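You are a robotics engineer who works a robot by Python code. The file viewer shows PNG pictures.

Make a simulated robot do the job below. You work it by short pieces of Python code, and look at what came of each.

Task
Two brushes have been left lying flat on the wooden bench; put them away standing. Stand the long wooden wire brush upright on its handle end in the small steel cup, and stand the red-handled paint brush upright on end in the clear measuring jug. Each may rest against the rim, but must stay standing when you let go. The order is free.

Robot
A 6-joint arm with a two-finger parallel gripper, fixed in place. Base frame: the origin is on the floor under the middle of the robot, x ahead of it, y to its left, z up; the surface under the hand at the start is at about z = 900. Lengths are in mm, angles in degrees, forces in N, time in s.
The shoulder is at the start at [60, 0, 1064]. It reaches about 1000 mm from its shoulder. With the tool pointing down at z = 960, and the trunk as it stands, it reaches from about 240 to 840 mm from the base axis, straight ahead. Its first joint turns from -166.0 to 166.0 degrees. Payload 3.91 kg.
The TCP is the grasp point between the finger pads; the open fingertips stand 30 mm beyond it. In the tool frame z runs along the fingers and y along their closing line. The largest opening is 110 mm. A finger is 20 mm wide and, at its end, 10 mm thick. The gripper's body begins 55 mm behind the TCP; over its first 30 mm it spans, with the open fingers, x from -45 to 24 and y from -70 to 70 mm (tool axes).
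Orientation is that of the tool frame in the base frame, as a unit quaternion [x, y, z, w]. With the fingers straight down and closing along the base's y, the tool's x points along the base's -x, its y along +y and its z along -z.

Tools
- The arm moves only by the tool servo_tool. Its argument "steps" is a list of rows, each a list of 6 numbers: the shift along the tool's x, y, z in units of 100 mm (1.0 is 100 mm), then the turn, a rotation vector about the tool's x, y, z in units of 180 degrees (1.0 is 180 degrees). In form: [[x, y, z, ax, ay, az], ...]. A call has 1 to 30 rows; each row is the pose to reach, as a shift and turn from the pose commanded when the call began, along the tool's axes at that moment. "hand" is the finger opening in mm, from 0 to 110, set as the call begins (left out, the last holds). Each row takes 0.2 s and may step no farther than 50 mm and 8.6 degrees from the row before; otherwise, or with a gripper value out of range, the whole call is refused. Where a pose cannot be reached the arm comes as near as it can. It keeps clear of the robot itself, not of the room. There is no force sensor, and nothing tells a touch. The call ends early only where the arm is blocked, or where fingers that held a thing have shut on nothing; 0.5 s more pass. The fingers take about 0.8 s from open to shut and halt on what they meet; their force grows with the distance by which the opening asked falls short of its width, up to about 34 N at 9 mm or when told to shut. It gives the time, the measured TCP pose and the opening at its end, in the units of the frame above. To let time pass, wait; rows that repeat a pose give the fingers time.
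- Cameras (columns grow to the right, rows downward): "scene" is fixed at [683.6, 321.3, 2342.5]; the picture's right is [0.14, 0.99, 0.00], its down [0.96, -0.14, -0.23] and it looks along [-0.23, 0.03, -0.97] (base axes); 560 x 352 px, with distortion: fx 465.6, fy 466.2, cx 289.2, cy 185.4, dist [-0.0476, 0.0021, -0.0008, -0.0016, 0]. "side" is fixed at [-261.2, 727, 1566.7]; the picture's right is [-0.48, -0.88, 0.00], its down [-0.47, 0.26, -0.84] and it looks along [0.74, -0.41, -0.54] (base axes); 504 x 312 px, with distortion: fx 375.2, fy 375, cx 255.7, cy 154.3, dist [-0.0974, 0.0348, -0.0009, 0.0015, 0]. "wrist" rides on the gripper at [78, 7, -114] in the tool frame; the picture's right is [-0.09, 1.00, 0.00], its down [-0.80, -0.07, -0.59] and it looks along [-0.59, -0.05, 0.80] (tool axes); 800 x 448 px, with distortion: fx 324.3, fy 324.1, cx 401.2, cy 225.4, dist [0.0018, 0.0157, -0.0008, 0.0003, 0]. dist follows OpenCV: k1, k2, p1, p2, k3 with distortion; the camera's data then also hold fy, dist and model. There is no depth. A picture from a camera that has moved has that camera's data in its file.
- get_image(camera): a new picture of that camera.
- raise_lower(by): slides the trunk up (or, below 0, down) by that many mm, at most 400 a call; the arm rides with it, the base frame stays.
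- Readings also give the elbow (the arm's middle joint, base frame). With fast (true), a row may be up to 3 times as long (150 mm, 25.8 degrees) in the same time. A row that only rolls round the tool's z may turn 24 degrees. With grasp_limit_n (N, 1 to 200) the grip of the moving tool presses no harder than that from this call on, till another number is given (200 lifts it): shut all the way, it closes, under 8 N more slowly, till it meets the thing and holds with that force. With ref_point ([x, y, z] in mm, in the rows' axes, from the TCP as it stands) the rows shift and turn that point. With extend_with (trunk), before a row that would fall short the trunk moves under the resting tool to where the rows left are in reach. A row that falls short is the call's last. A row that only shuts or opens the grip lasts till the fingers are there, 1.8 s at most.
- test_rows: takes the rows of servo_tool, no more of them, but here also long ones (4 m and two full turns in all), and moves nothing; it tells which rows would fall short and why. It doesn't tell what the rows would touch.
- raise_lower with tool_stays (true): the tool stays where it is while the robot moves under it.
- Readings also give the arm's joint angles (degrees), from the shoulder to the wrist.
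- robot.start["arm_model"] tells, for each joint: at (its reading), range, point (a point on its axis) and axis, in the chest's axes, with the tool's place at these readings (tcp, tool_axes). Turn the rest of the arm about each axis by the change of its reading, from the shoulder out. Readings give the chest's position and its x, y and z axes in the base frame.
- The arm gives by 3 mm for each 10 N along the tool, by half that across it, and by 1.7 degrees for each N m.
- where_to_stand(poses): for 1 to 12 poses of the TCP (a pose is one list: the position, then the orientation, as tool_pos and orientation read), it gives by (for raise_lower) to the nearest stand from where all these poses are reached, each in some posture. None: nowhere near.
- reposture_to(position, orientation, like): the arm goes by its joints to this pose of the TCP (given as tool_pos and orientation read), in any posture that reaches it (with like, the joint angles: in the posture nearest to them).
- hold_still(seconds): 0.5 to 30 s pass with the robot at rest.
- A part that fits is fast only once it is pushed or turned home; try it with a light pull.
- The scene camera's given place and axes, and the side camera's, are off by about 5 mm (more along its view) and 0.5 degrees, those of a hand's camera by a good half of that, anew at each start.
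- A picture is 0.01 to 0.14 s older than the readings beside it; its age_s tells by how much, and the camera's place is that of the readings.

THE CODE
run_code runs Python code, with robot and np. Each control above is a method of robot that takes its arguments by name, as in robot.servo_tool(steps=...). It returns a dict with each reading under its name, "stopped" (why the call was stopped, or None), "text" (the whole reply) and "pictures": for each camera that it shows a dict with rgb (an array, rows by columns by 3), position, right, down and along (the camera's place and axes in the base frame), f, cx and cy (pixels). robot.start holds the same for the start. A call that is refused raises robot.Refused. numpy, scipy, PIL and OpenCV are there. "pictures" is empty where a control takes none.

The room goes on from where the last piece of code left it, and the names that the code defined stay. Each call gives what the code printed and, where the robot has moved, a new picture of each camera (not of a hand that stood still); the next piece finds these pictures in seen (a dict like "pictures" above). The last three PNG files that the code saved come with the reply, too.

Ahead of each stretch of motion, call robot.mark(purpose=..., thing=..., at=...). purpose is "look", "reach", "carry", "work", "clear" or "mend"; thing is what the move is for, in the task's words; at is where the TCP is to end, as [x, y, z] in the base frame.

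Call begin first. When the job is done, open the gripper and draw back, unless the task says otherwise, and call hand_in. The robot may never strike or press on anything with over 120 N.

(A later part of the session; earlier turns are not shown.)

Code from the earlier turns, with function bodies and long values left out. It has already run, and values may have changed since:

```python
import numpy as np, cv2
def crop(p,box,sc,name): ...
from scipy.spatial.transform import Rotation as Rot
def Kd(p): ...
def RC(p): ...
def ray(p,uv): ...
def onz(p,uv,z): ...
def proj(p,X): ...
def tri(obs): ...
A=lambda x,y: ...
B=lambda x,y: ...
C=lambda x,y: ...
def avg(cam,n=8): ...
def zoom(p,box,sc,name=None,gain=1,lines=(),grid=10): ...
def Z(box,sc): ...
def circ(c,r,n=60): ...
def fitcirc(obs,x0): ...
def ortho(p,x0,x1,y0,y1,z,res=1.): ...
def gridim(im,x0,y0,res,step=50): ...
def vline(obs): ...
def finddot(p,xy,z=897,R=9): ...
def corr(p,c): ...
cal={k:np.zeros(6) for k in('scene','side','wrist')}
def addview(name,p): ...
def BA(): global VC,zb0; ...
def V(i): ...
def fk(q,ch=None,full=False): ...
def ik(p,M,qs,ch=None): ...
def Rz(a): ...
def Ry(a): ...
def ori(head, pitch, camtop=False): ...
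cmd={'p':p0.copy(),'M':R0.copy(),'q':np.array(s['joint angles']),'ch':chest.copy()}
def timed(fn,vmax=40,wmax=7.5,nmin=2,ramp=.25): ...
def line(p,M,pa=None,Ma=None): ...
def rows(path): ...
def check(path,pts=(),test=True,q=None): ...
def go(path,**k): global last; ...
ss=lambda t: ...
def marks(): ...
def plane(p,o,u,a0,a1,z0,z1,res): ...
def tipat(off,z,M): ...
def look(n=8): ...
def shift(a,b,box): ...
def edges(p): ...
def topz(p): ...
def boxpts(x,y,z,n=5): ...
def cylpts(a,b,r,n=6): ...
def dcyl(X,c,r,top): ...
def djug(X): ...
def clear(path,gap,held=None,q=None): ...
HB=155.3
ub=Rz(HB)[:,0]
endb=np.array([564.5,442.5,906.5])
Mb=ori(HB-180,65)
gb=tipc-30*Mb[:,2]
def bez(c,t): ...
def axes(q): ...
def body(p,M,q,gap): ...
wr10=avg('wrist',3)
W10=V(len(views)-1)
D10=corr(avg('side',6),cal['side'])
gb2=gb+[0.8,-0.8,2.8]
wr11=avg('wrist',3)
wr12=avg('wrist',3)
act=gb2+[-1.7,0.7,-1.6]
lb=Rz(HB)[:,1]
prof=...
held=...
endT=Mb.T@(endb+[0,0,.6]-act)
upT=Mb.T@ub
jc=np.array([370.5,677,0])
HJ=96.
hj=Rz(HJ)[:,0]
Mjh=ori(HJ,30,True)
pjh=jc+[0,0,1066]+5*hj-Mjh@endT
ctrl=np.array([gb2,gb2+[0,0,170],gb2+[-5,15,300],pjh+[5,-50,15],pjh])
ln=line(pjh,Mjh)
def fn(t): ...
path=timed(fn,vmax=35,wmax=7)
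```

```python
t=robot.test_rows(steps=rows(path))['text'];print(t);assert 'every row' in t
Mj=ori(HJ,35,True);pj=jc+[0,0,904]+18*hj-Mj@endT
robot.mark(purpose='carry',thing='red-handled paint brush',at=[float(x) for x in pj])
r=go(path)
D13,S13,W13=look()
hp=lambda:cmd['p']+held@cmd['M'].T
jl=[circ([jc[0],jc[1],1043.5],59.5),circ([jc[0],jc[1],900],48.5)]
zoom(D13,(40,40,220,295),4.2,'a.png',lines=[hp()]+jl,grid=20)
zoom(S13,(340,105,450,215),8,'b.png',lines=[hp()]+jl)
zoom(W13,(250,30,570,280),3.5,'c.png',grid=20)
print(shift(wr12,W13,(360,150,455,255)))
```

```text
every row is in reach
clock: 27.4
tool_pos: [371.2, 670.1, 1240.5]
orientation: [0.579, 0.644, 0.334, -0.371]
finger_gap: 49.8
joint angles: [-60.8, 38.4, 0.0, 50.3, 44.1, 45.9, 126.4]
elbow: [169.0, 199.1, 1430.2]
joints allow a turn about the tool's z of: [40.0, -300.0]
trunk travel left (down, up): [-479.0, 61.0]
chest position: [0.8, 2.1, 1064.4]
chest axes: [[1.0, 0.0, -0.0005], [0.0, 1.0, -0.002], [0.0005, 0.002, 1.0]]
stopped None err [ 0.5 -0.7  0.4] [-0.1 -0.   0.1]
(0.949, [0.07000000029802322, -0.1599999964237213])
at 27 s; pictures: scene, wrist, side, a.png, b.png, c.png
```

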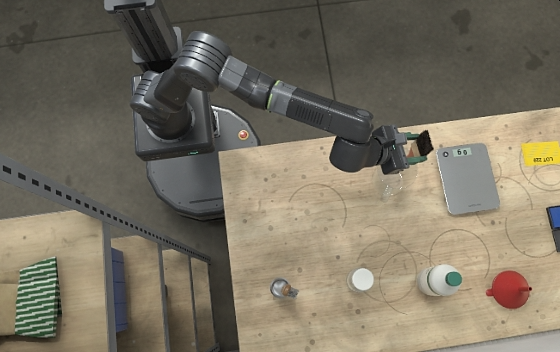

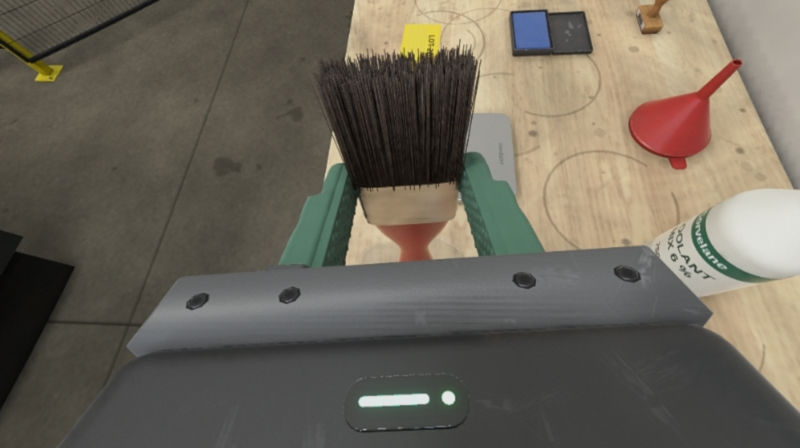

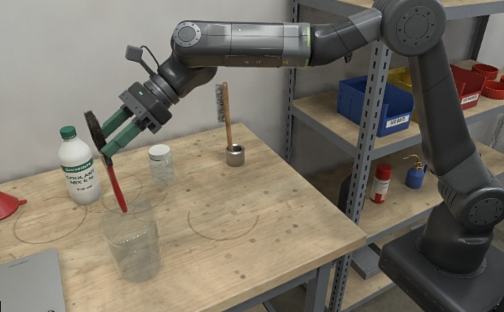

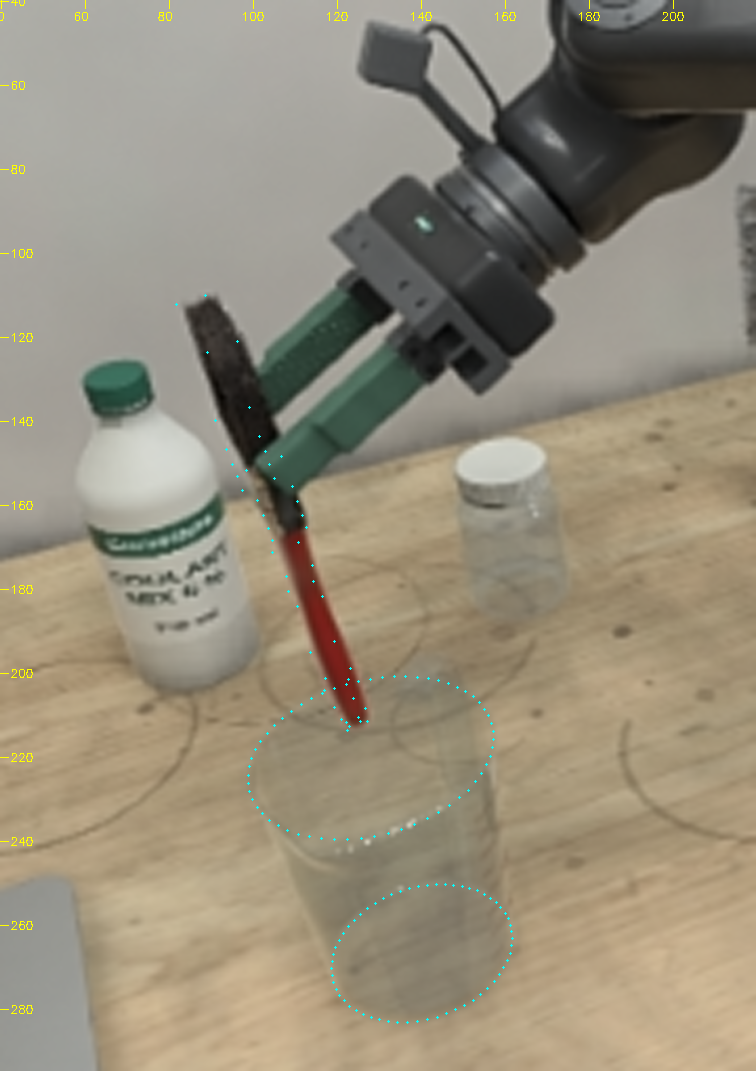

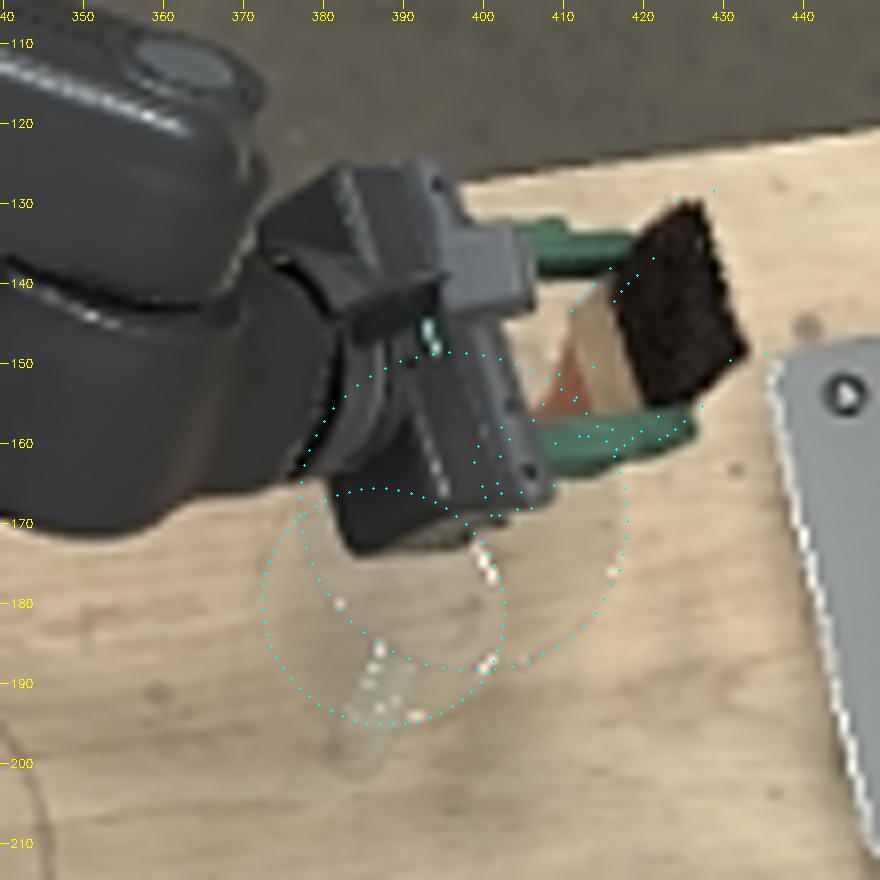

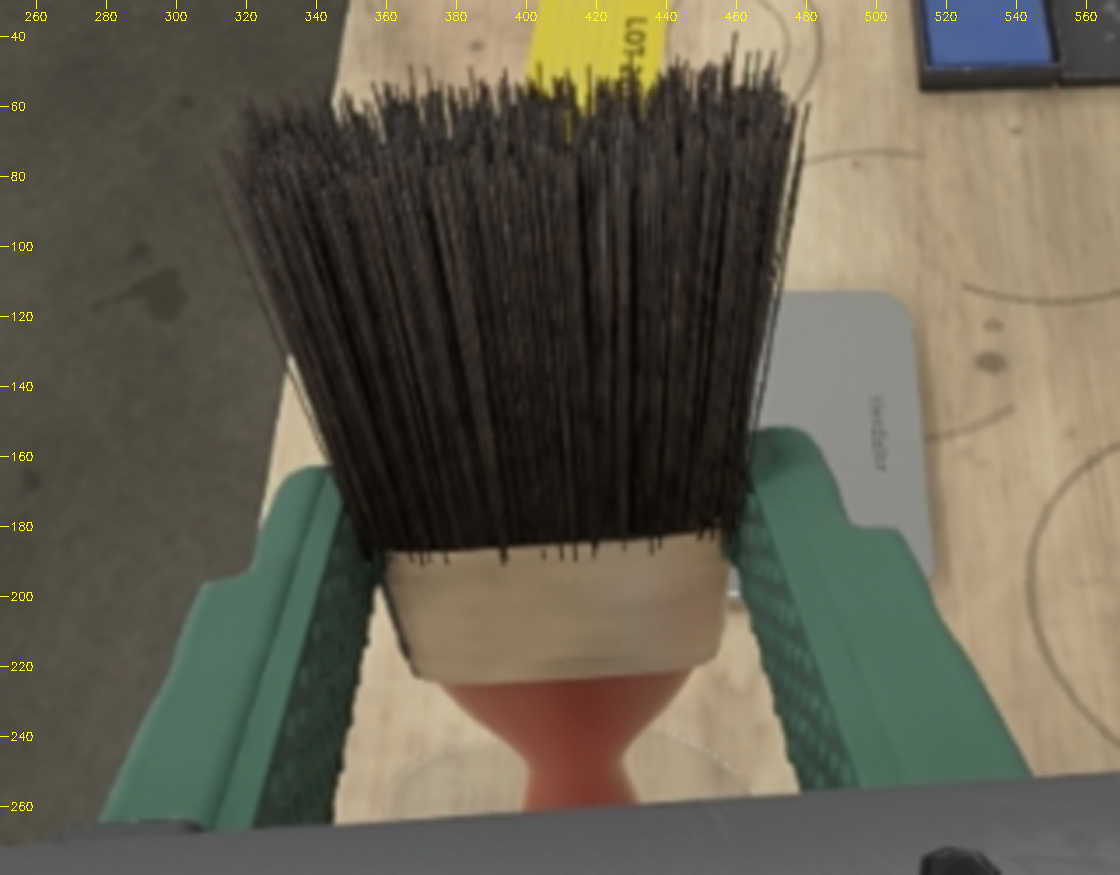

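```python
def endat(off,z,M=Mj): return jc+[0,0,z]+off*hj-M@endT
pa=cmd['p'].copy();pe=endat(17,905);ln=line(pe,Mj)
def fn(t):
    p,M=ln(t);return p,M
path=timed(fn,vmax=24);clear(path,50,held)
r=go(path)
D14,S14,W14=look()
zoom(D14,(70,130,220,295),6,'a.png',lines=[hp()]+jl,grid=20)
zoom(S14,(360,125,450,215),10,'b.png',lines=[hp()]+jl)
zoom(W14,(250,30,570,280),3.5,'c.png',grid=20,lines=jl)
print(shift(W13,W14,(360,150,455,255)))
```

```text
[ 370.5  672.3 1231.2] [-60.9  39.2  50.7  44.5  45.1 125.8] 0.0 jug [175, 164, 254] wb 296 jar 309 ymin 279 zmin 1207.4 held 46.3 1057
[ 370.2  675.3 1213.3] [-61.1  40.2  51.6  45.   44.  124.6] 0.0 jug [157, 146, 238] wb 290 jar 298 ymin 284 zmin 1189.3 held 39.4 1039
[ 369.8  679.1 1191. ] [-61.3  41.5  52.4  45.7  42.7 123.1] 0.0 jug [136, 123, 218] wb 283 jar 284 ymin 290 zmin 1166.8 held 35.8 1016
[ 369.4  682.9 1168.7] [-61.5  43.   53.2  46.4  41.4 121.6] 0.0 jug [114, 101, 197] wb 278 jar 271 ymin 297 zmin 1144.2 held 32.5 994
[ 369.   686.6 1146.4] [-61.7  44.5  53.7  47.2  40.1 120.2] 0.0 jug [92, 78, 177] wb 274 jar 260 ymin 303 zmin 1121.7 held 28.8 972
[ 368.6  690.4 1124. ] [-61.9  46.2  54.1  47.9  38.9 118.8] 0.0 jug [71, 56, 158] wb 272 jar 249 ymin 310 zmin 1099.1 held 21.9 949
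[ 368.2  694.1 1101.7] [-62.2  47.9  54.3  48.6  37.8 117.5] 0.0 jug [49, 33, 138] wb 271 jar 239 ymin 317 zmin 1076.5 held 11.7 927
[ 368.   696.6 1086.8] [-62.3  49.1  54.4  49.   37.1 116.6] 0.0 jug [35, 18, 125] wb 272 jar 233 ymin 321 zmin 1061.5 held 4.8 912
[ 367.8  697.9 1079.4] [-62.4  49.7  54.4  49.3  36.8 116.2] 0.0 jug [28, 11, 119] wb 272 jar 230 ymin 324 zmin 1054.0 held 2.7 904
clock: 29.5
tool_pos: [367.9, 698.7, 1076.7]
orientation: [0.594, 0.657, 0.309, -0.346]
finger_gap: 49.8
joint angles: [-62.4, 49.5, 0.0, 54.8, 50.0, 36.5, 115.8]
elbow: [196.0, 263.8, 1383.4]
joints allow a turn about the tool's z of: [50.0, -290.0]
trunk travel left (down, up): [-479.0, 61.0]
chest position: [0.9, 2.3, 1064.4]
chest axes: [[1.0, 0.0, -0.0006], [0.0, 1.0, -0.0022], [0.0006, 0.0022, 1.0]]
stopped None err [ 0.1  0.8 -2.7] [ 0.3  0.3 -0.1]
(0.981, [0.029999999329447746, -0.029999999329447746])
at 30 s; pictures: scene, wrist, side, a.png, b.png, c.png
```

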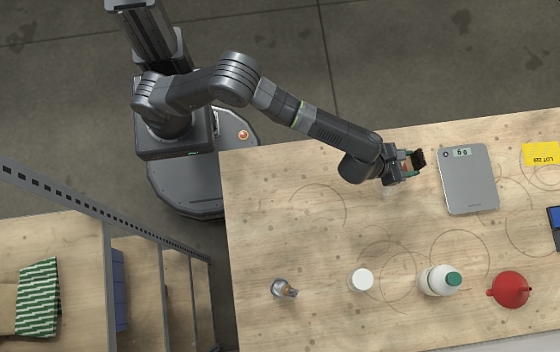

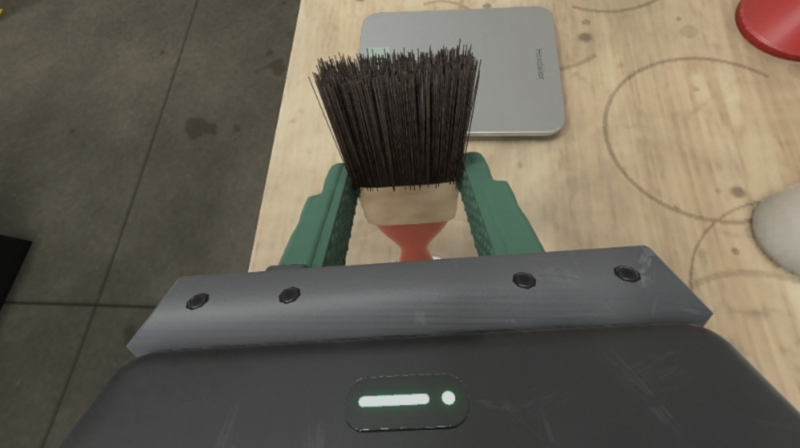

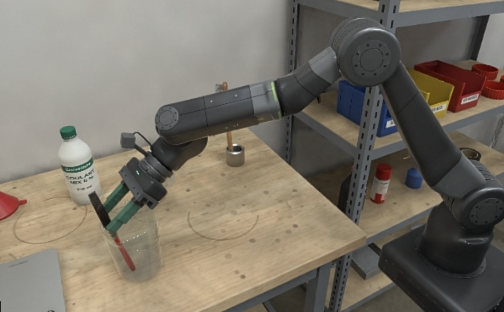

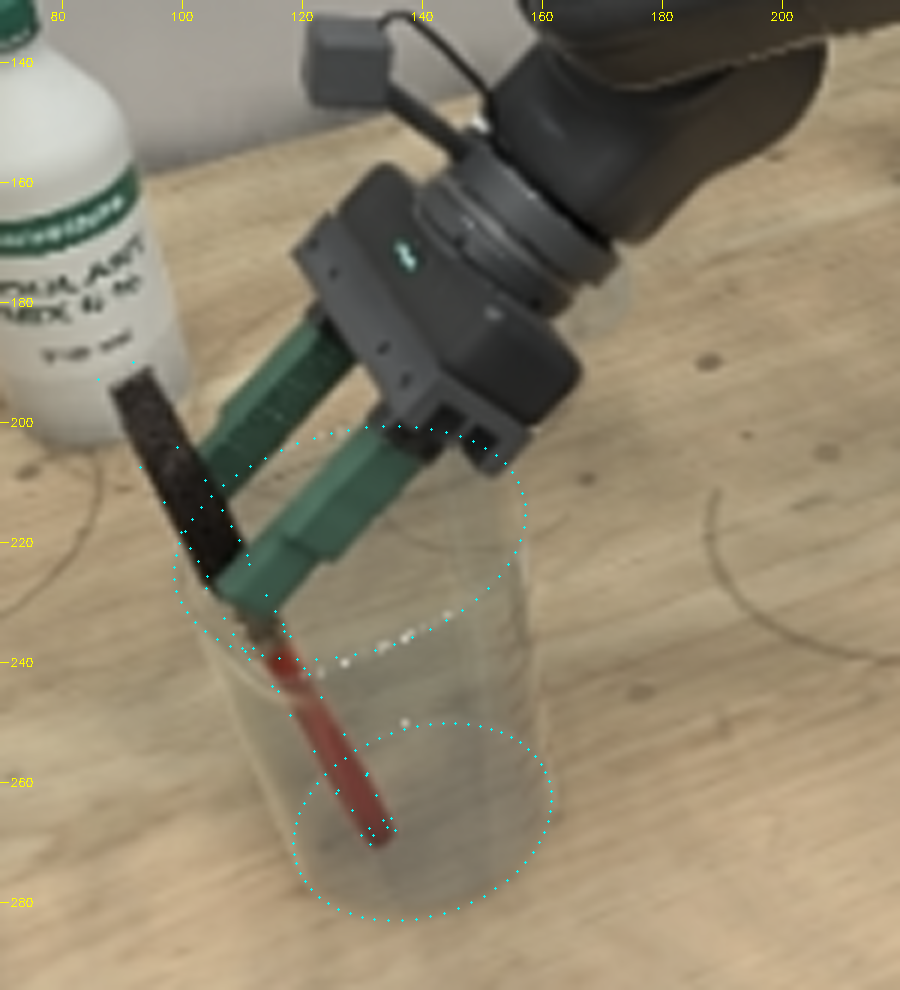

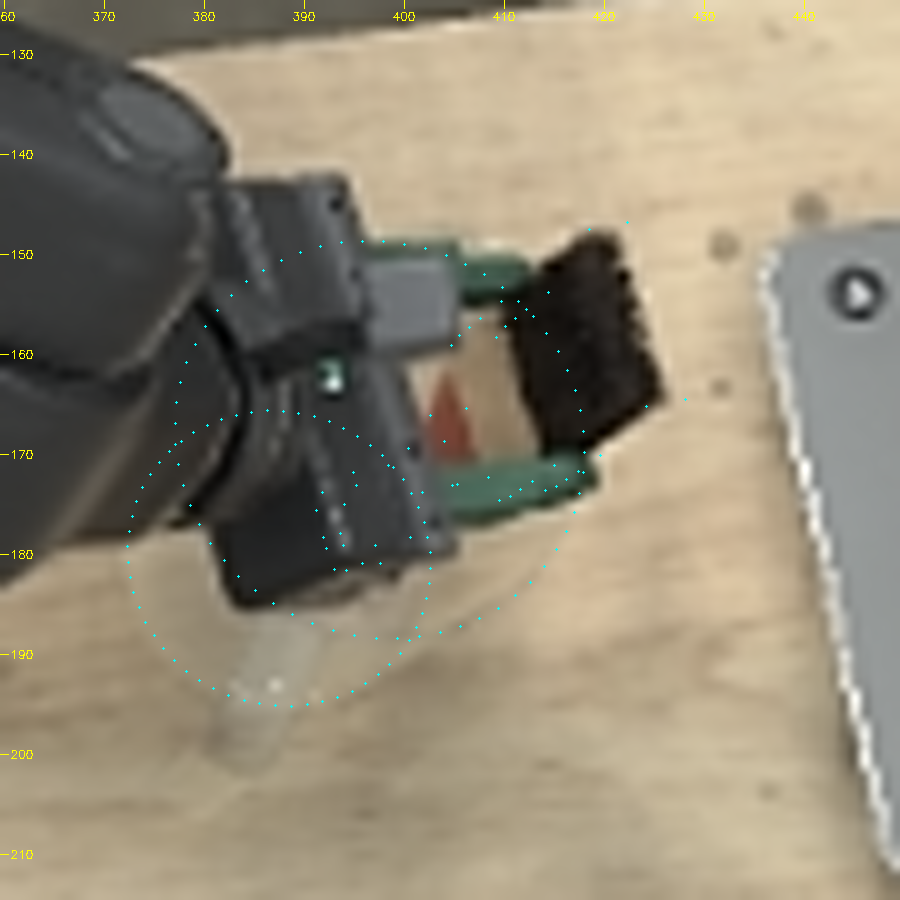

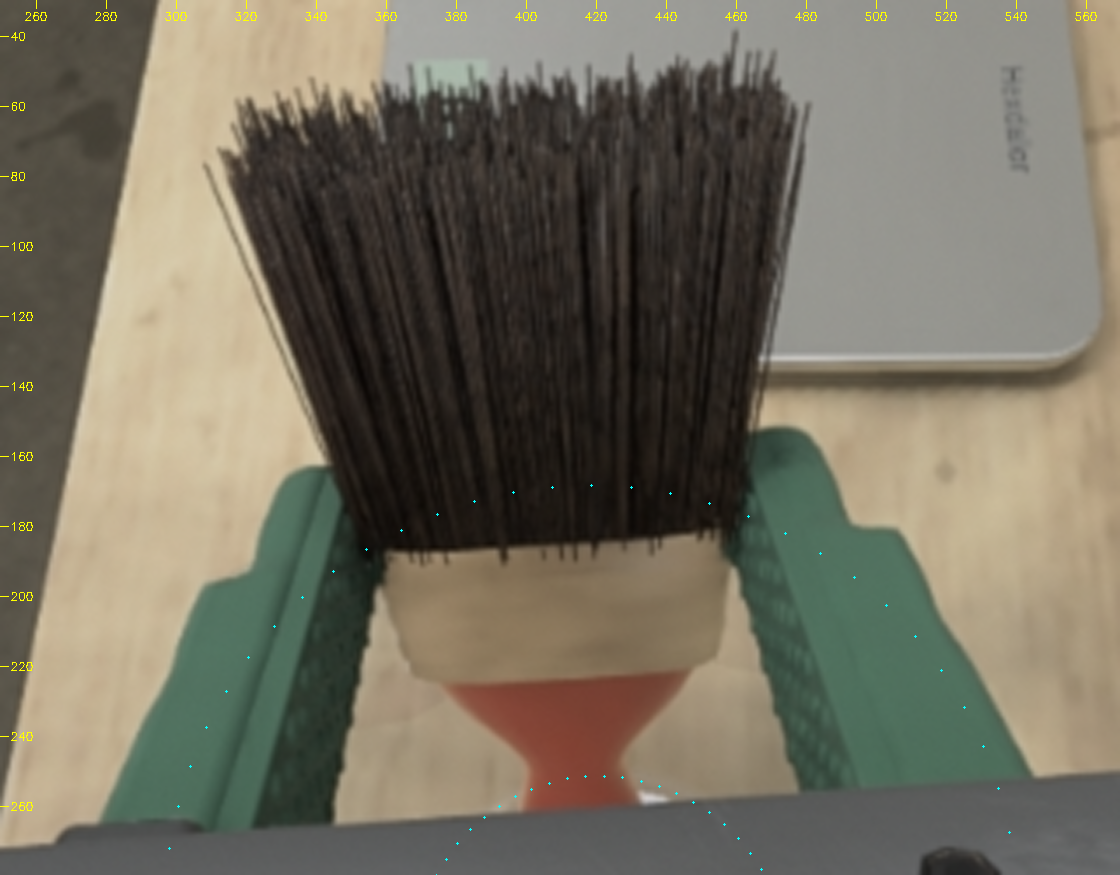

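```python
Mj2=ori(HJ,36.4,True);pe=endat(17.5,903.3,Mj2)
r=go(timed(line(pe,Mj2),vmax=10))
W15=corr(avg('wrist',2),cal['wrist']);print(shift(W14,W15,(360,150,455,255)))
robot.mark(purpose='clear',thing='red-handled paint brush',at=[float(x) for x in pe-110*Mj2[:,2]+[0,0,60]])
r=go([(pe,Mj2)],hand=64)
D16,S16,W16=look()
zoom(D16,(70,130,220,295),6,'a.png',lines=[hp()]+jl,grid=20)
zoom(S16,(360,125,450,215),10,'b.png',lines=[hp()]+jl)
zoom(W16,(250,30,570,280),3.5,'c.png',grid=20)
```

```text
clock: 30.2
tool_pos: [365.0, 703.4, 1076.0]
orientation: [0.597, 0.66, 0.305, -0.337]
finger_gap: 49.8
joint angles: [-63.0, 49.9, 0.0, 53.8, 47.1, 36.9, 118.5]
elbow: [194.7, 263.9, 1377.7]
joints allow a turn about the tool's z of: [50.0, -290.0]
trunk travel left (down, up): [-479.0, 61.0]
chest position: [1.0, 2.4, 1064.4]
chest axes: [[1.0, 0.0, -0.0006], [0.0, 1.0, -0.0022], [0.0006, 0.0022, 1.0]]
stopped None err [-2.3  0.8 -1.5] [ 0.5  0.  -0.3]
(1.0, [0.019999999552965164, 0.029999999329447746])
clock: 30.9
tool_pos: [365.5, 703.4, 1077.3]
orientation: [0.597, 0.662, 0.302, -0.337]
finger_gap: 63.9
joint angles: [-63.1, 49.9, 0.0, 53.7, 46.9, 37.0, 118.8]
elbow: [194.1, 264.9, 1378.1]
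joints allow a turn about the tool's z of: [50.0, -290.0]
trunk travel left (down, up): [-479.0, 61.0]
chest position: [0.9, 2.2, 1064.4]
chest axes: [[1.0, 0.0, -0.0005], [0.0, 1.0, -0.0021], [0.0005, 0.0021, 1.0]]
stopped None err [-1.8  0.8 -0.2] [ 0.2  0.2 -0. ]
at 31 s; pictures: scene, wrist, side, a.png, b.png, c.png
```

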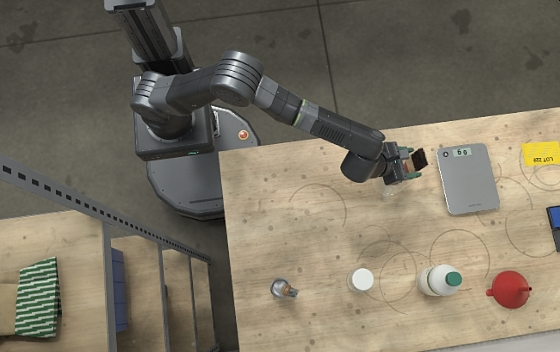

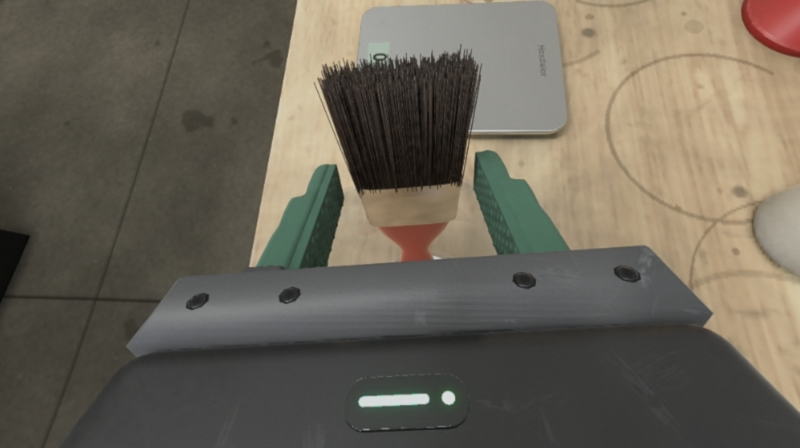

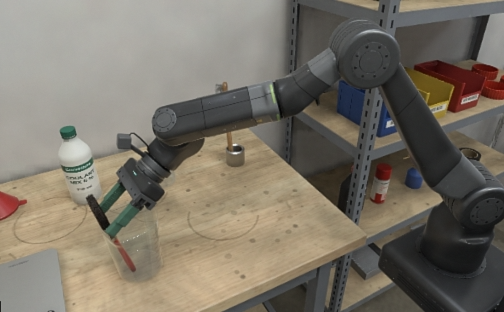

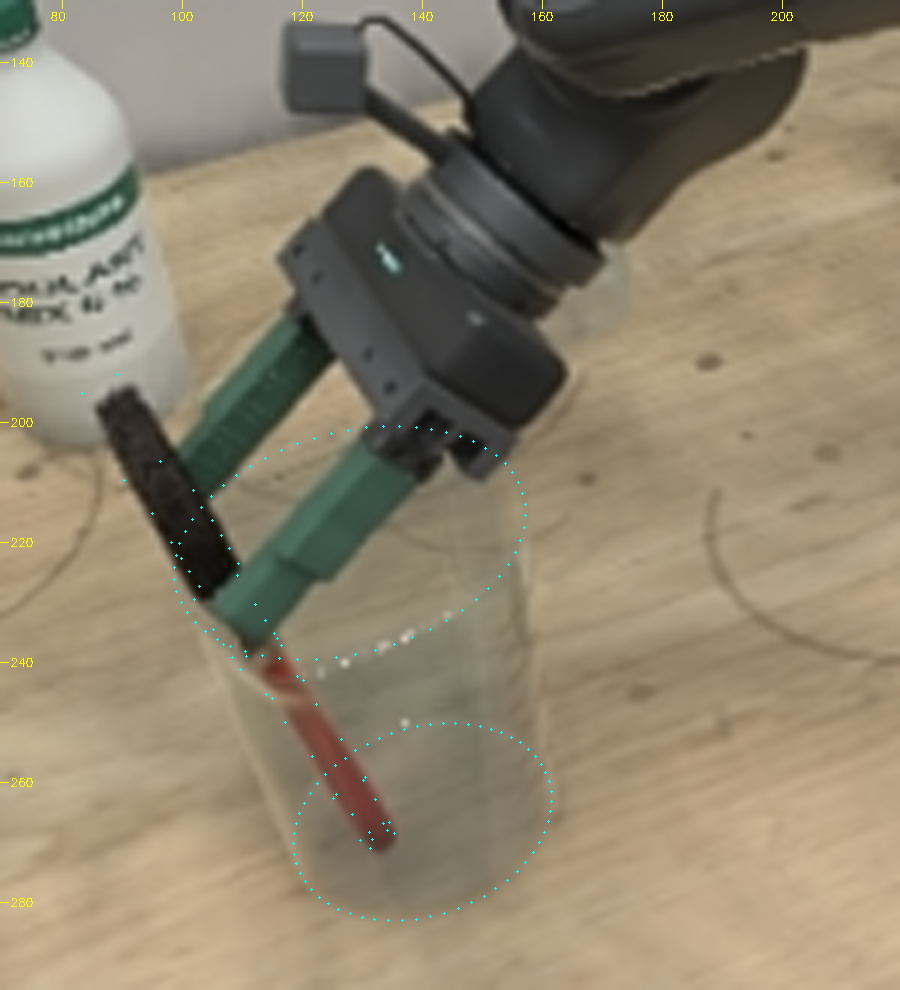

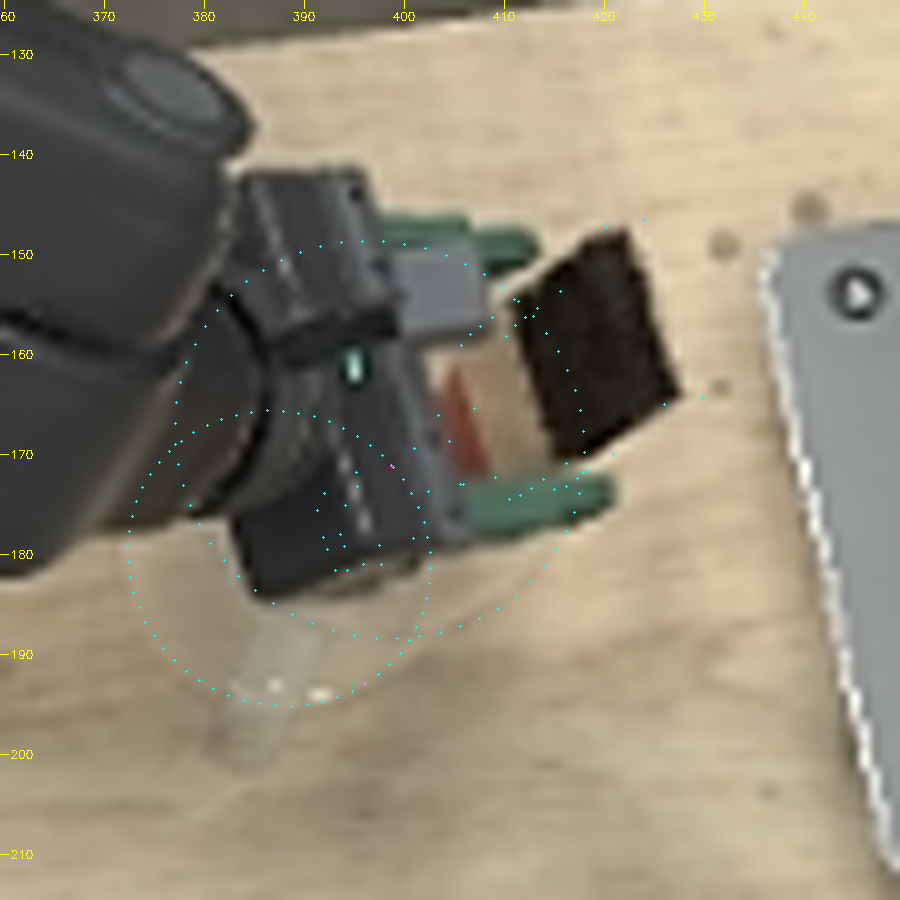

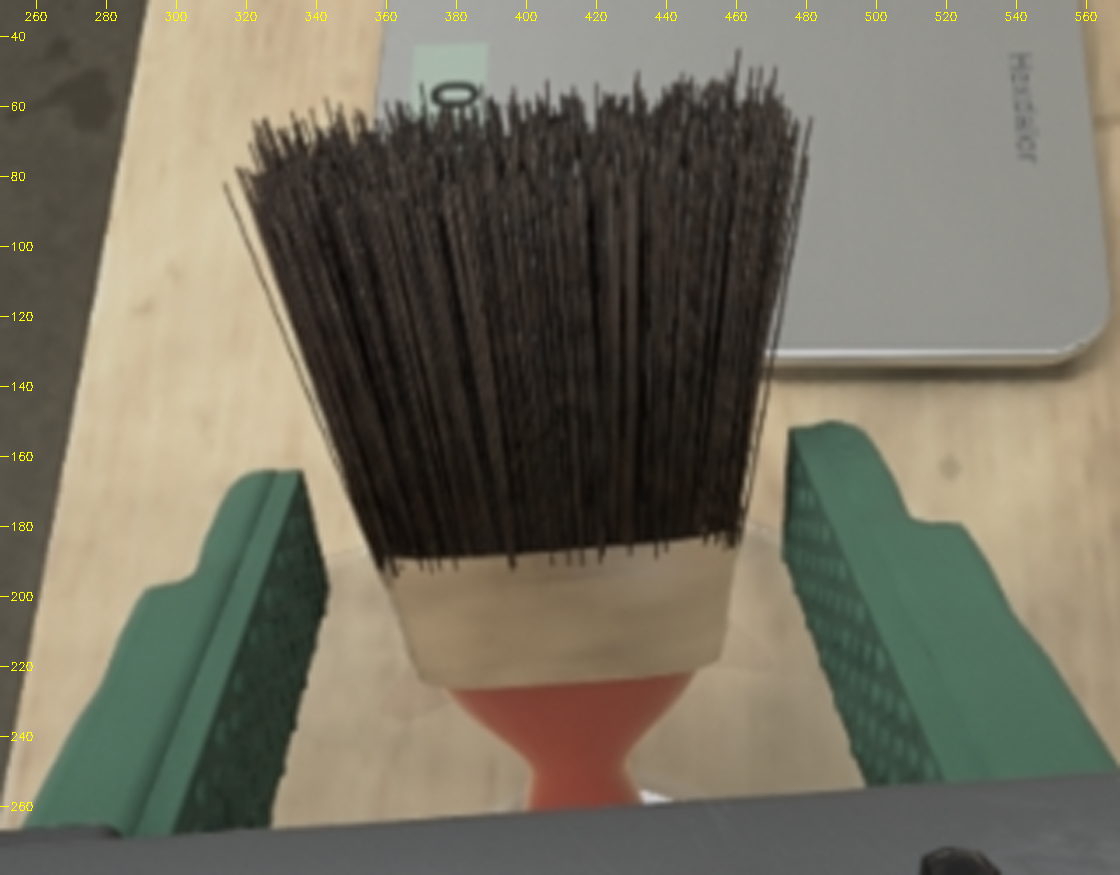

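```python
pf=pe-110*Mj2[:,2]+[0,0,60]
ctrl=np.array([pe,pe-70*Mj2[:,2]+[0,0,10],pf])
path=timed(lambda t:(bez(ctrl,t),Mj2),vmax=32);clear(path,110)
r=go(path,hand=110)
D17,S17,W17=look()
robot.hold_still(seconds=3)
D18,S18,W18=look()
print(topz(D10),topz(D17),topz(D18))
print('wb',shift(S13,S18,(266,274,304,302)),'pb',shift(D17,D18,(84,190,140,275)),shift(S17,S18,(395,143,432,182)))
zoom(D18,(50,70,280,295),4.4,'a.png',lines=jl,grid=20)
zoom(S18,(255,125,450,315),5,'b.png',lines=jl,grid=20)
```

```text
[ 368.2  694.  1085.7] [-62.6  49.   54.3  46.3  37.8 119. ] 0.0 jug [36, 16, 129] wb 273 jar 233 ymin 322 zmin 1059.9
[ 370.   677.7 1102.9] [-61.7  46.3  56.3  46.2  38.9 118.9] 0.0 jug [55, 33, 153] wb 265 jar 236 ymin 307 zmin 1077.1
[ 371.9  659.  1125.9] [-60.7  43.2  58.1  45.7  40.5 119.3] 0.0 jug [82, 56, 182] wb 258 jar 240 ymin 288 zmin 1100.0
[ 373.7  642.2 1150.3] [-59.8  40.2  59.2  44.7  42.4 120.4] 0.0 jug [111, 80, 212] wb 257 jar 249 ymin 272 zmin 1124.5
[ 375.2  627.4 1176. ] [-59.   37.5  59.6  43.5  44.6 121.9] 0.0 jug [141, 106, 242] wb 260 jar 260 ymin 257 zmin 1150.2
[ 376.2  618.6 1193.8] [-58.6  35.8  59.5  42.6  46.2 123.1] 0.0 jug [161, 124, 261] wb 266 jar 268 ymin 248 zmin 1167.9
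[ 376.6  614.6 1202.8] [-58.4  35.1  59.3  42.1  47.1 123.8] 0.0 jug [171, 133, 271] wb 269 jar 272 ymin 243 zmin 1177.0
clock: 32.7
tool_pos: [377.5, 616.0, 1203.7]
orientation: [0.597, 0.662, 0.302, -0.337]
finger_gap: 110.0
joint angles: [-58.3, 34.9, 0.0, 59.2, 42.4, 47.1, 123.8]
elbow: [168.3, 173.7, 1446.3]
joints allow a turn about the tool's z of: [40.0, -290.0]
trunk travel left (down, up): [-479.0, 61.0]
chest position: [0.3, 1.8, 1064.0]
chest axes: [[1.0, 0.0, -0.0005], [0.0, 1.0, -0.0015], [0.0005, 0.0015, 1.0]]
stopped None err [0.9 1.4 0.9] [ 0.2  0.2 -0. ]
(np.float64(1162.25), -25.57) (np.float64(1237.75), -11.98) (np.float64(1237.0), -12.42)
wb (0.998, [-0.009999999776482582, 0.009999999776482582]) pb (1.0, [0.0, 0.0]) (1.0, [0.0, 0.0])
at 36 s; pictures: scene, wrist, side, a.png, b.png
```

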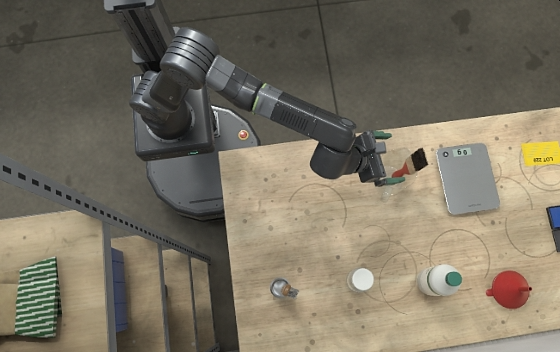

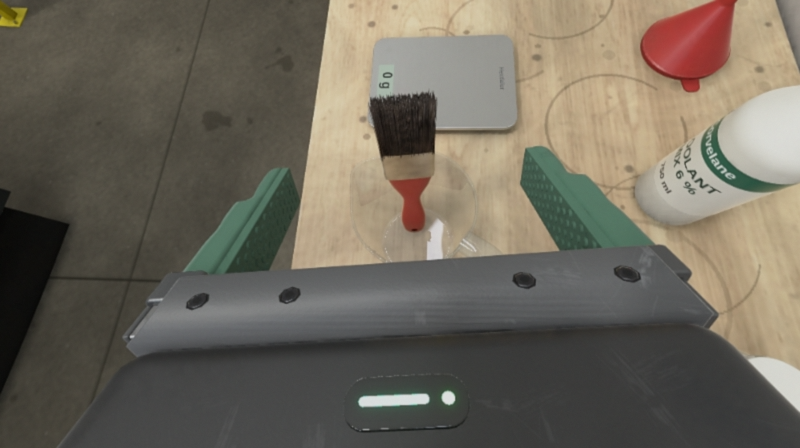

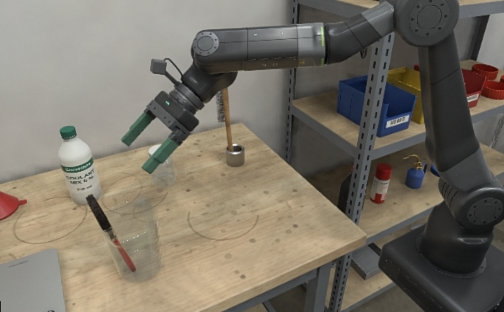

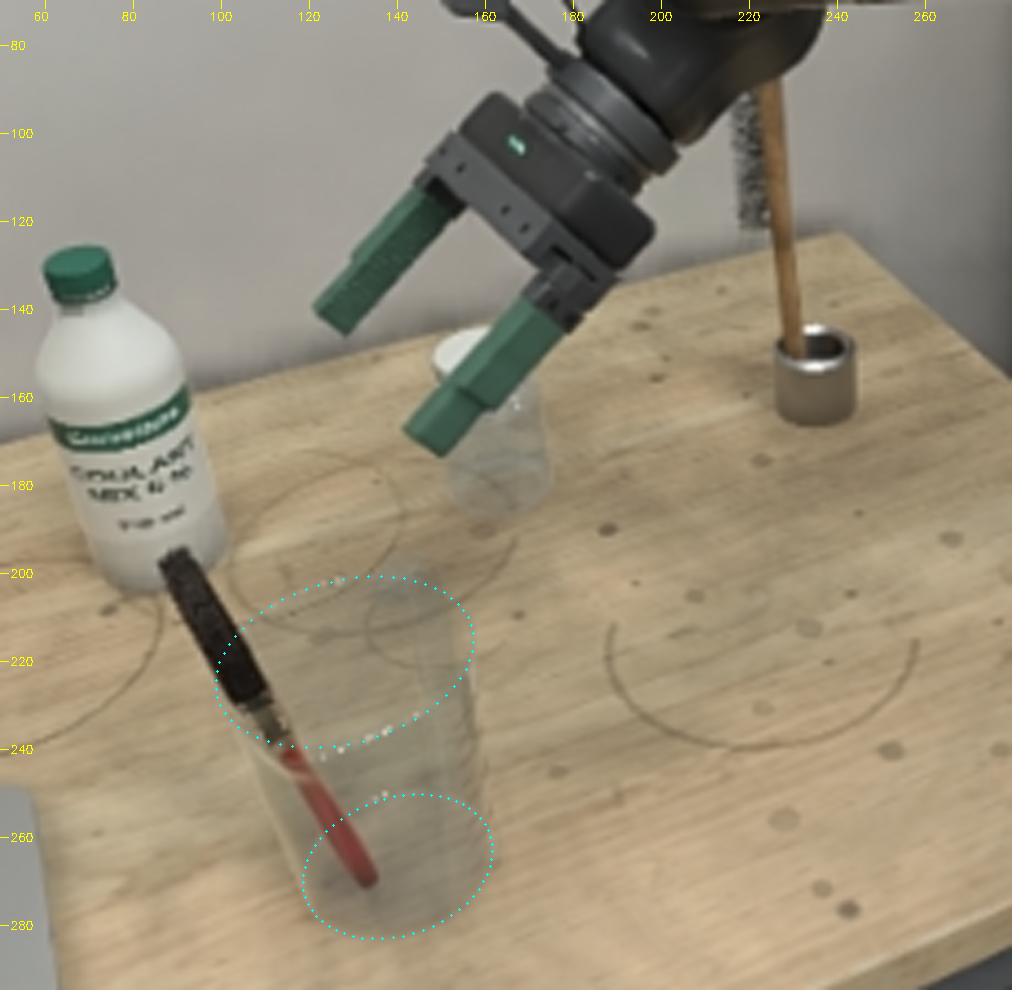

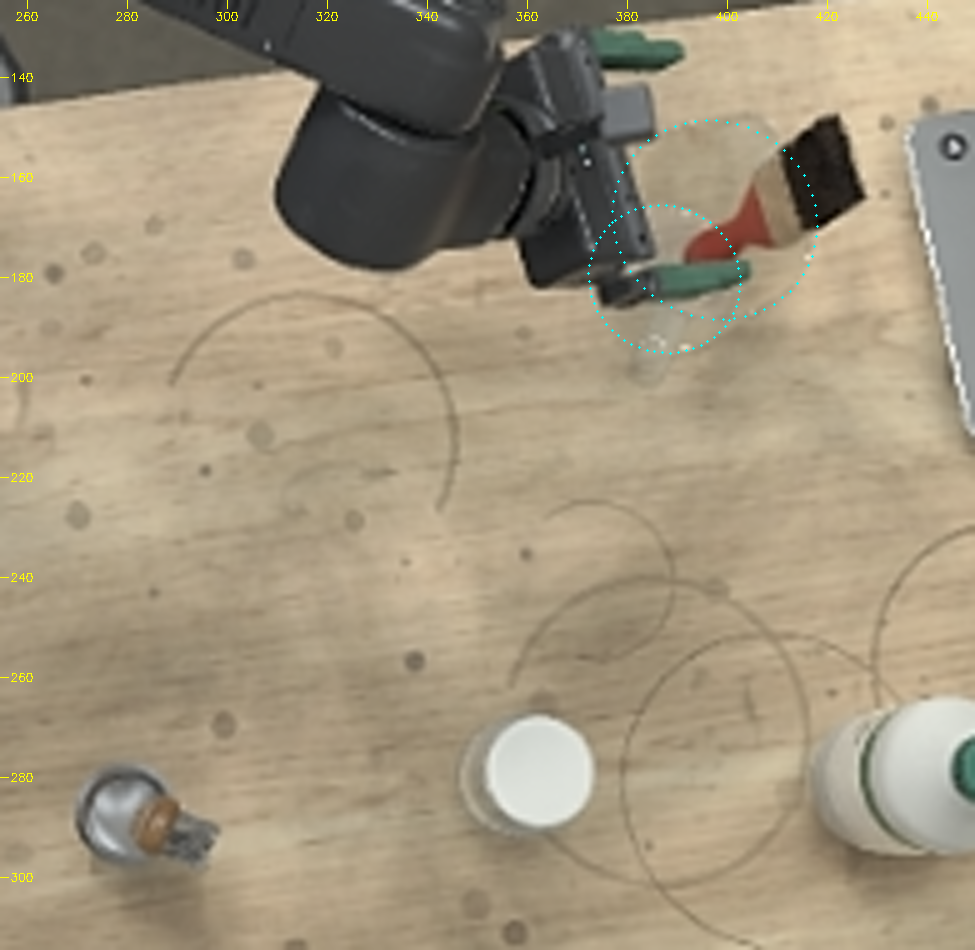

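Request:
hand_in()

```text
Handed in.
```

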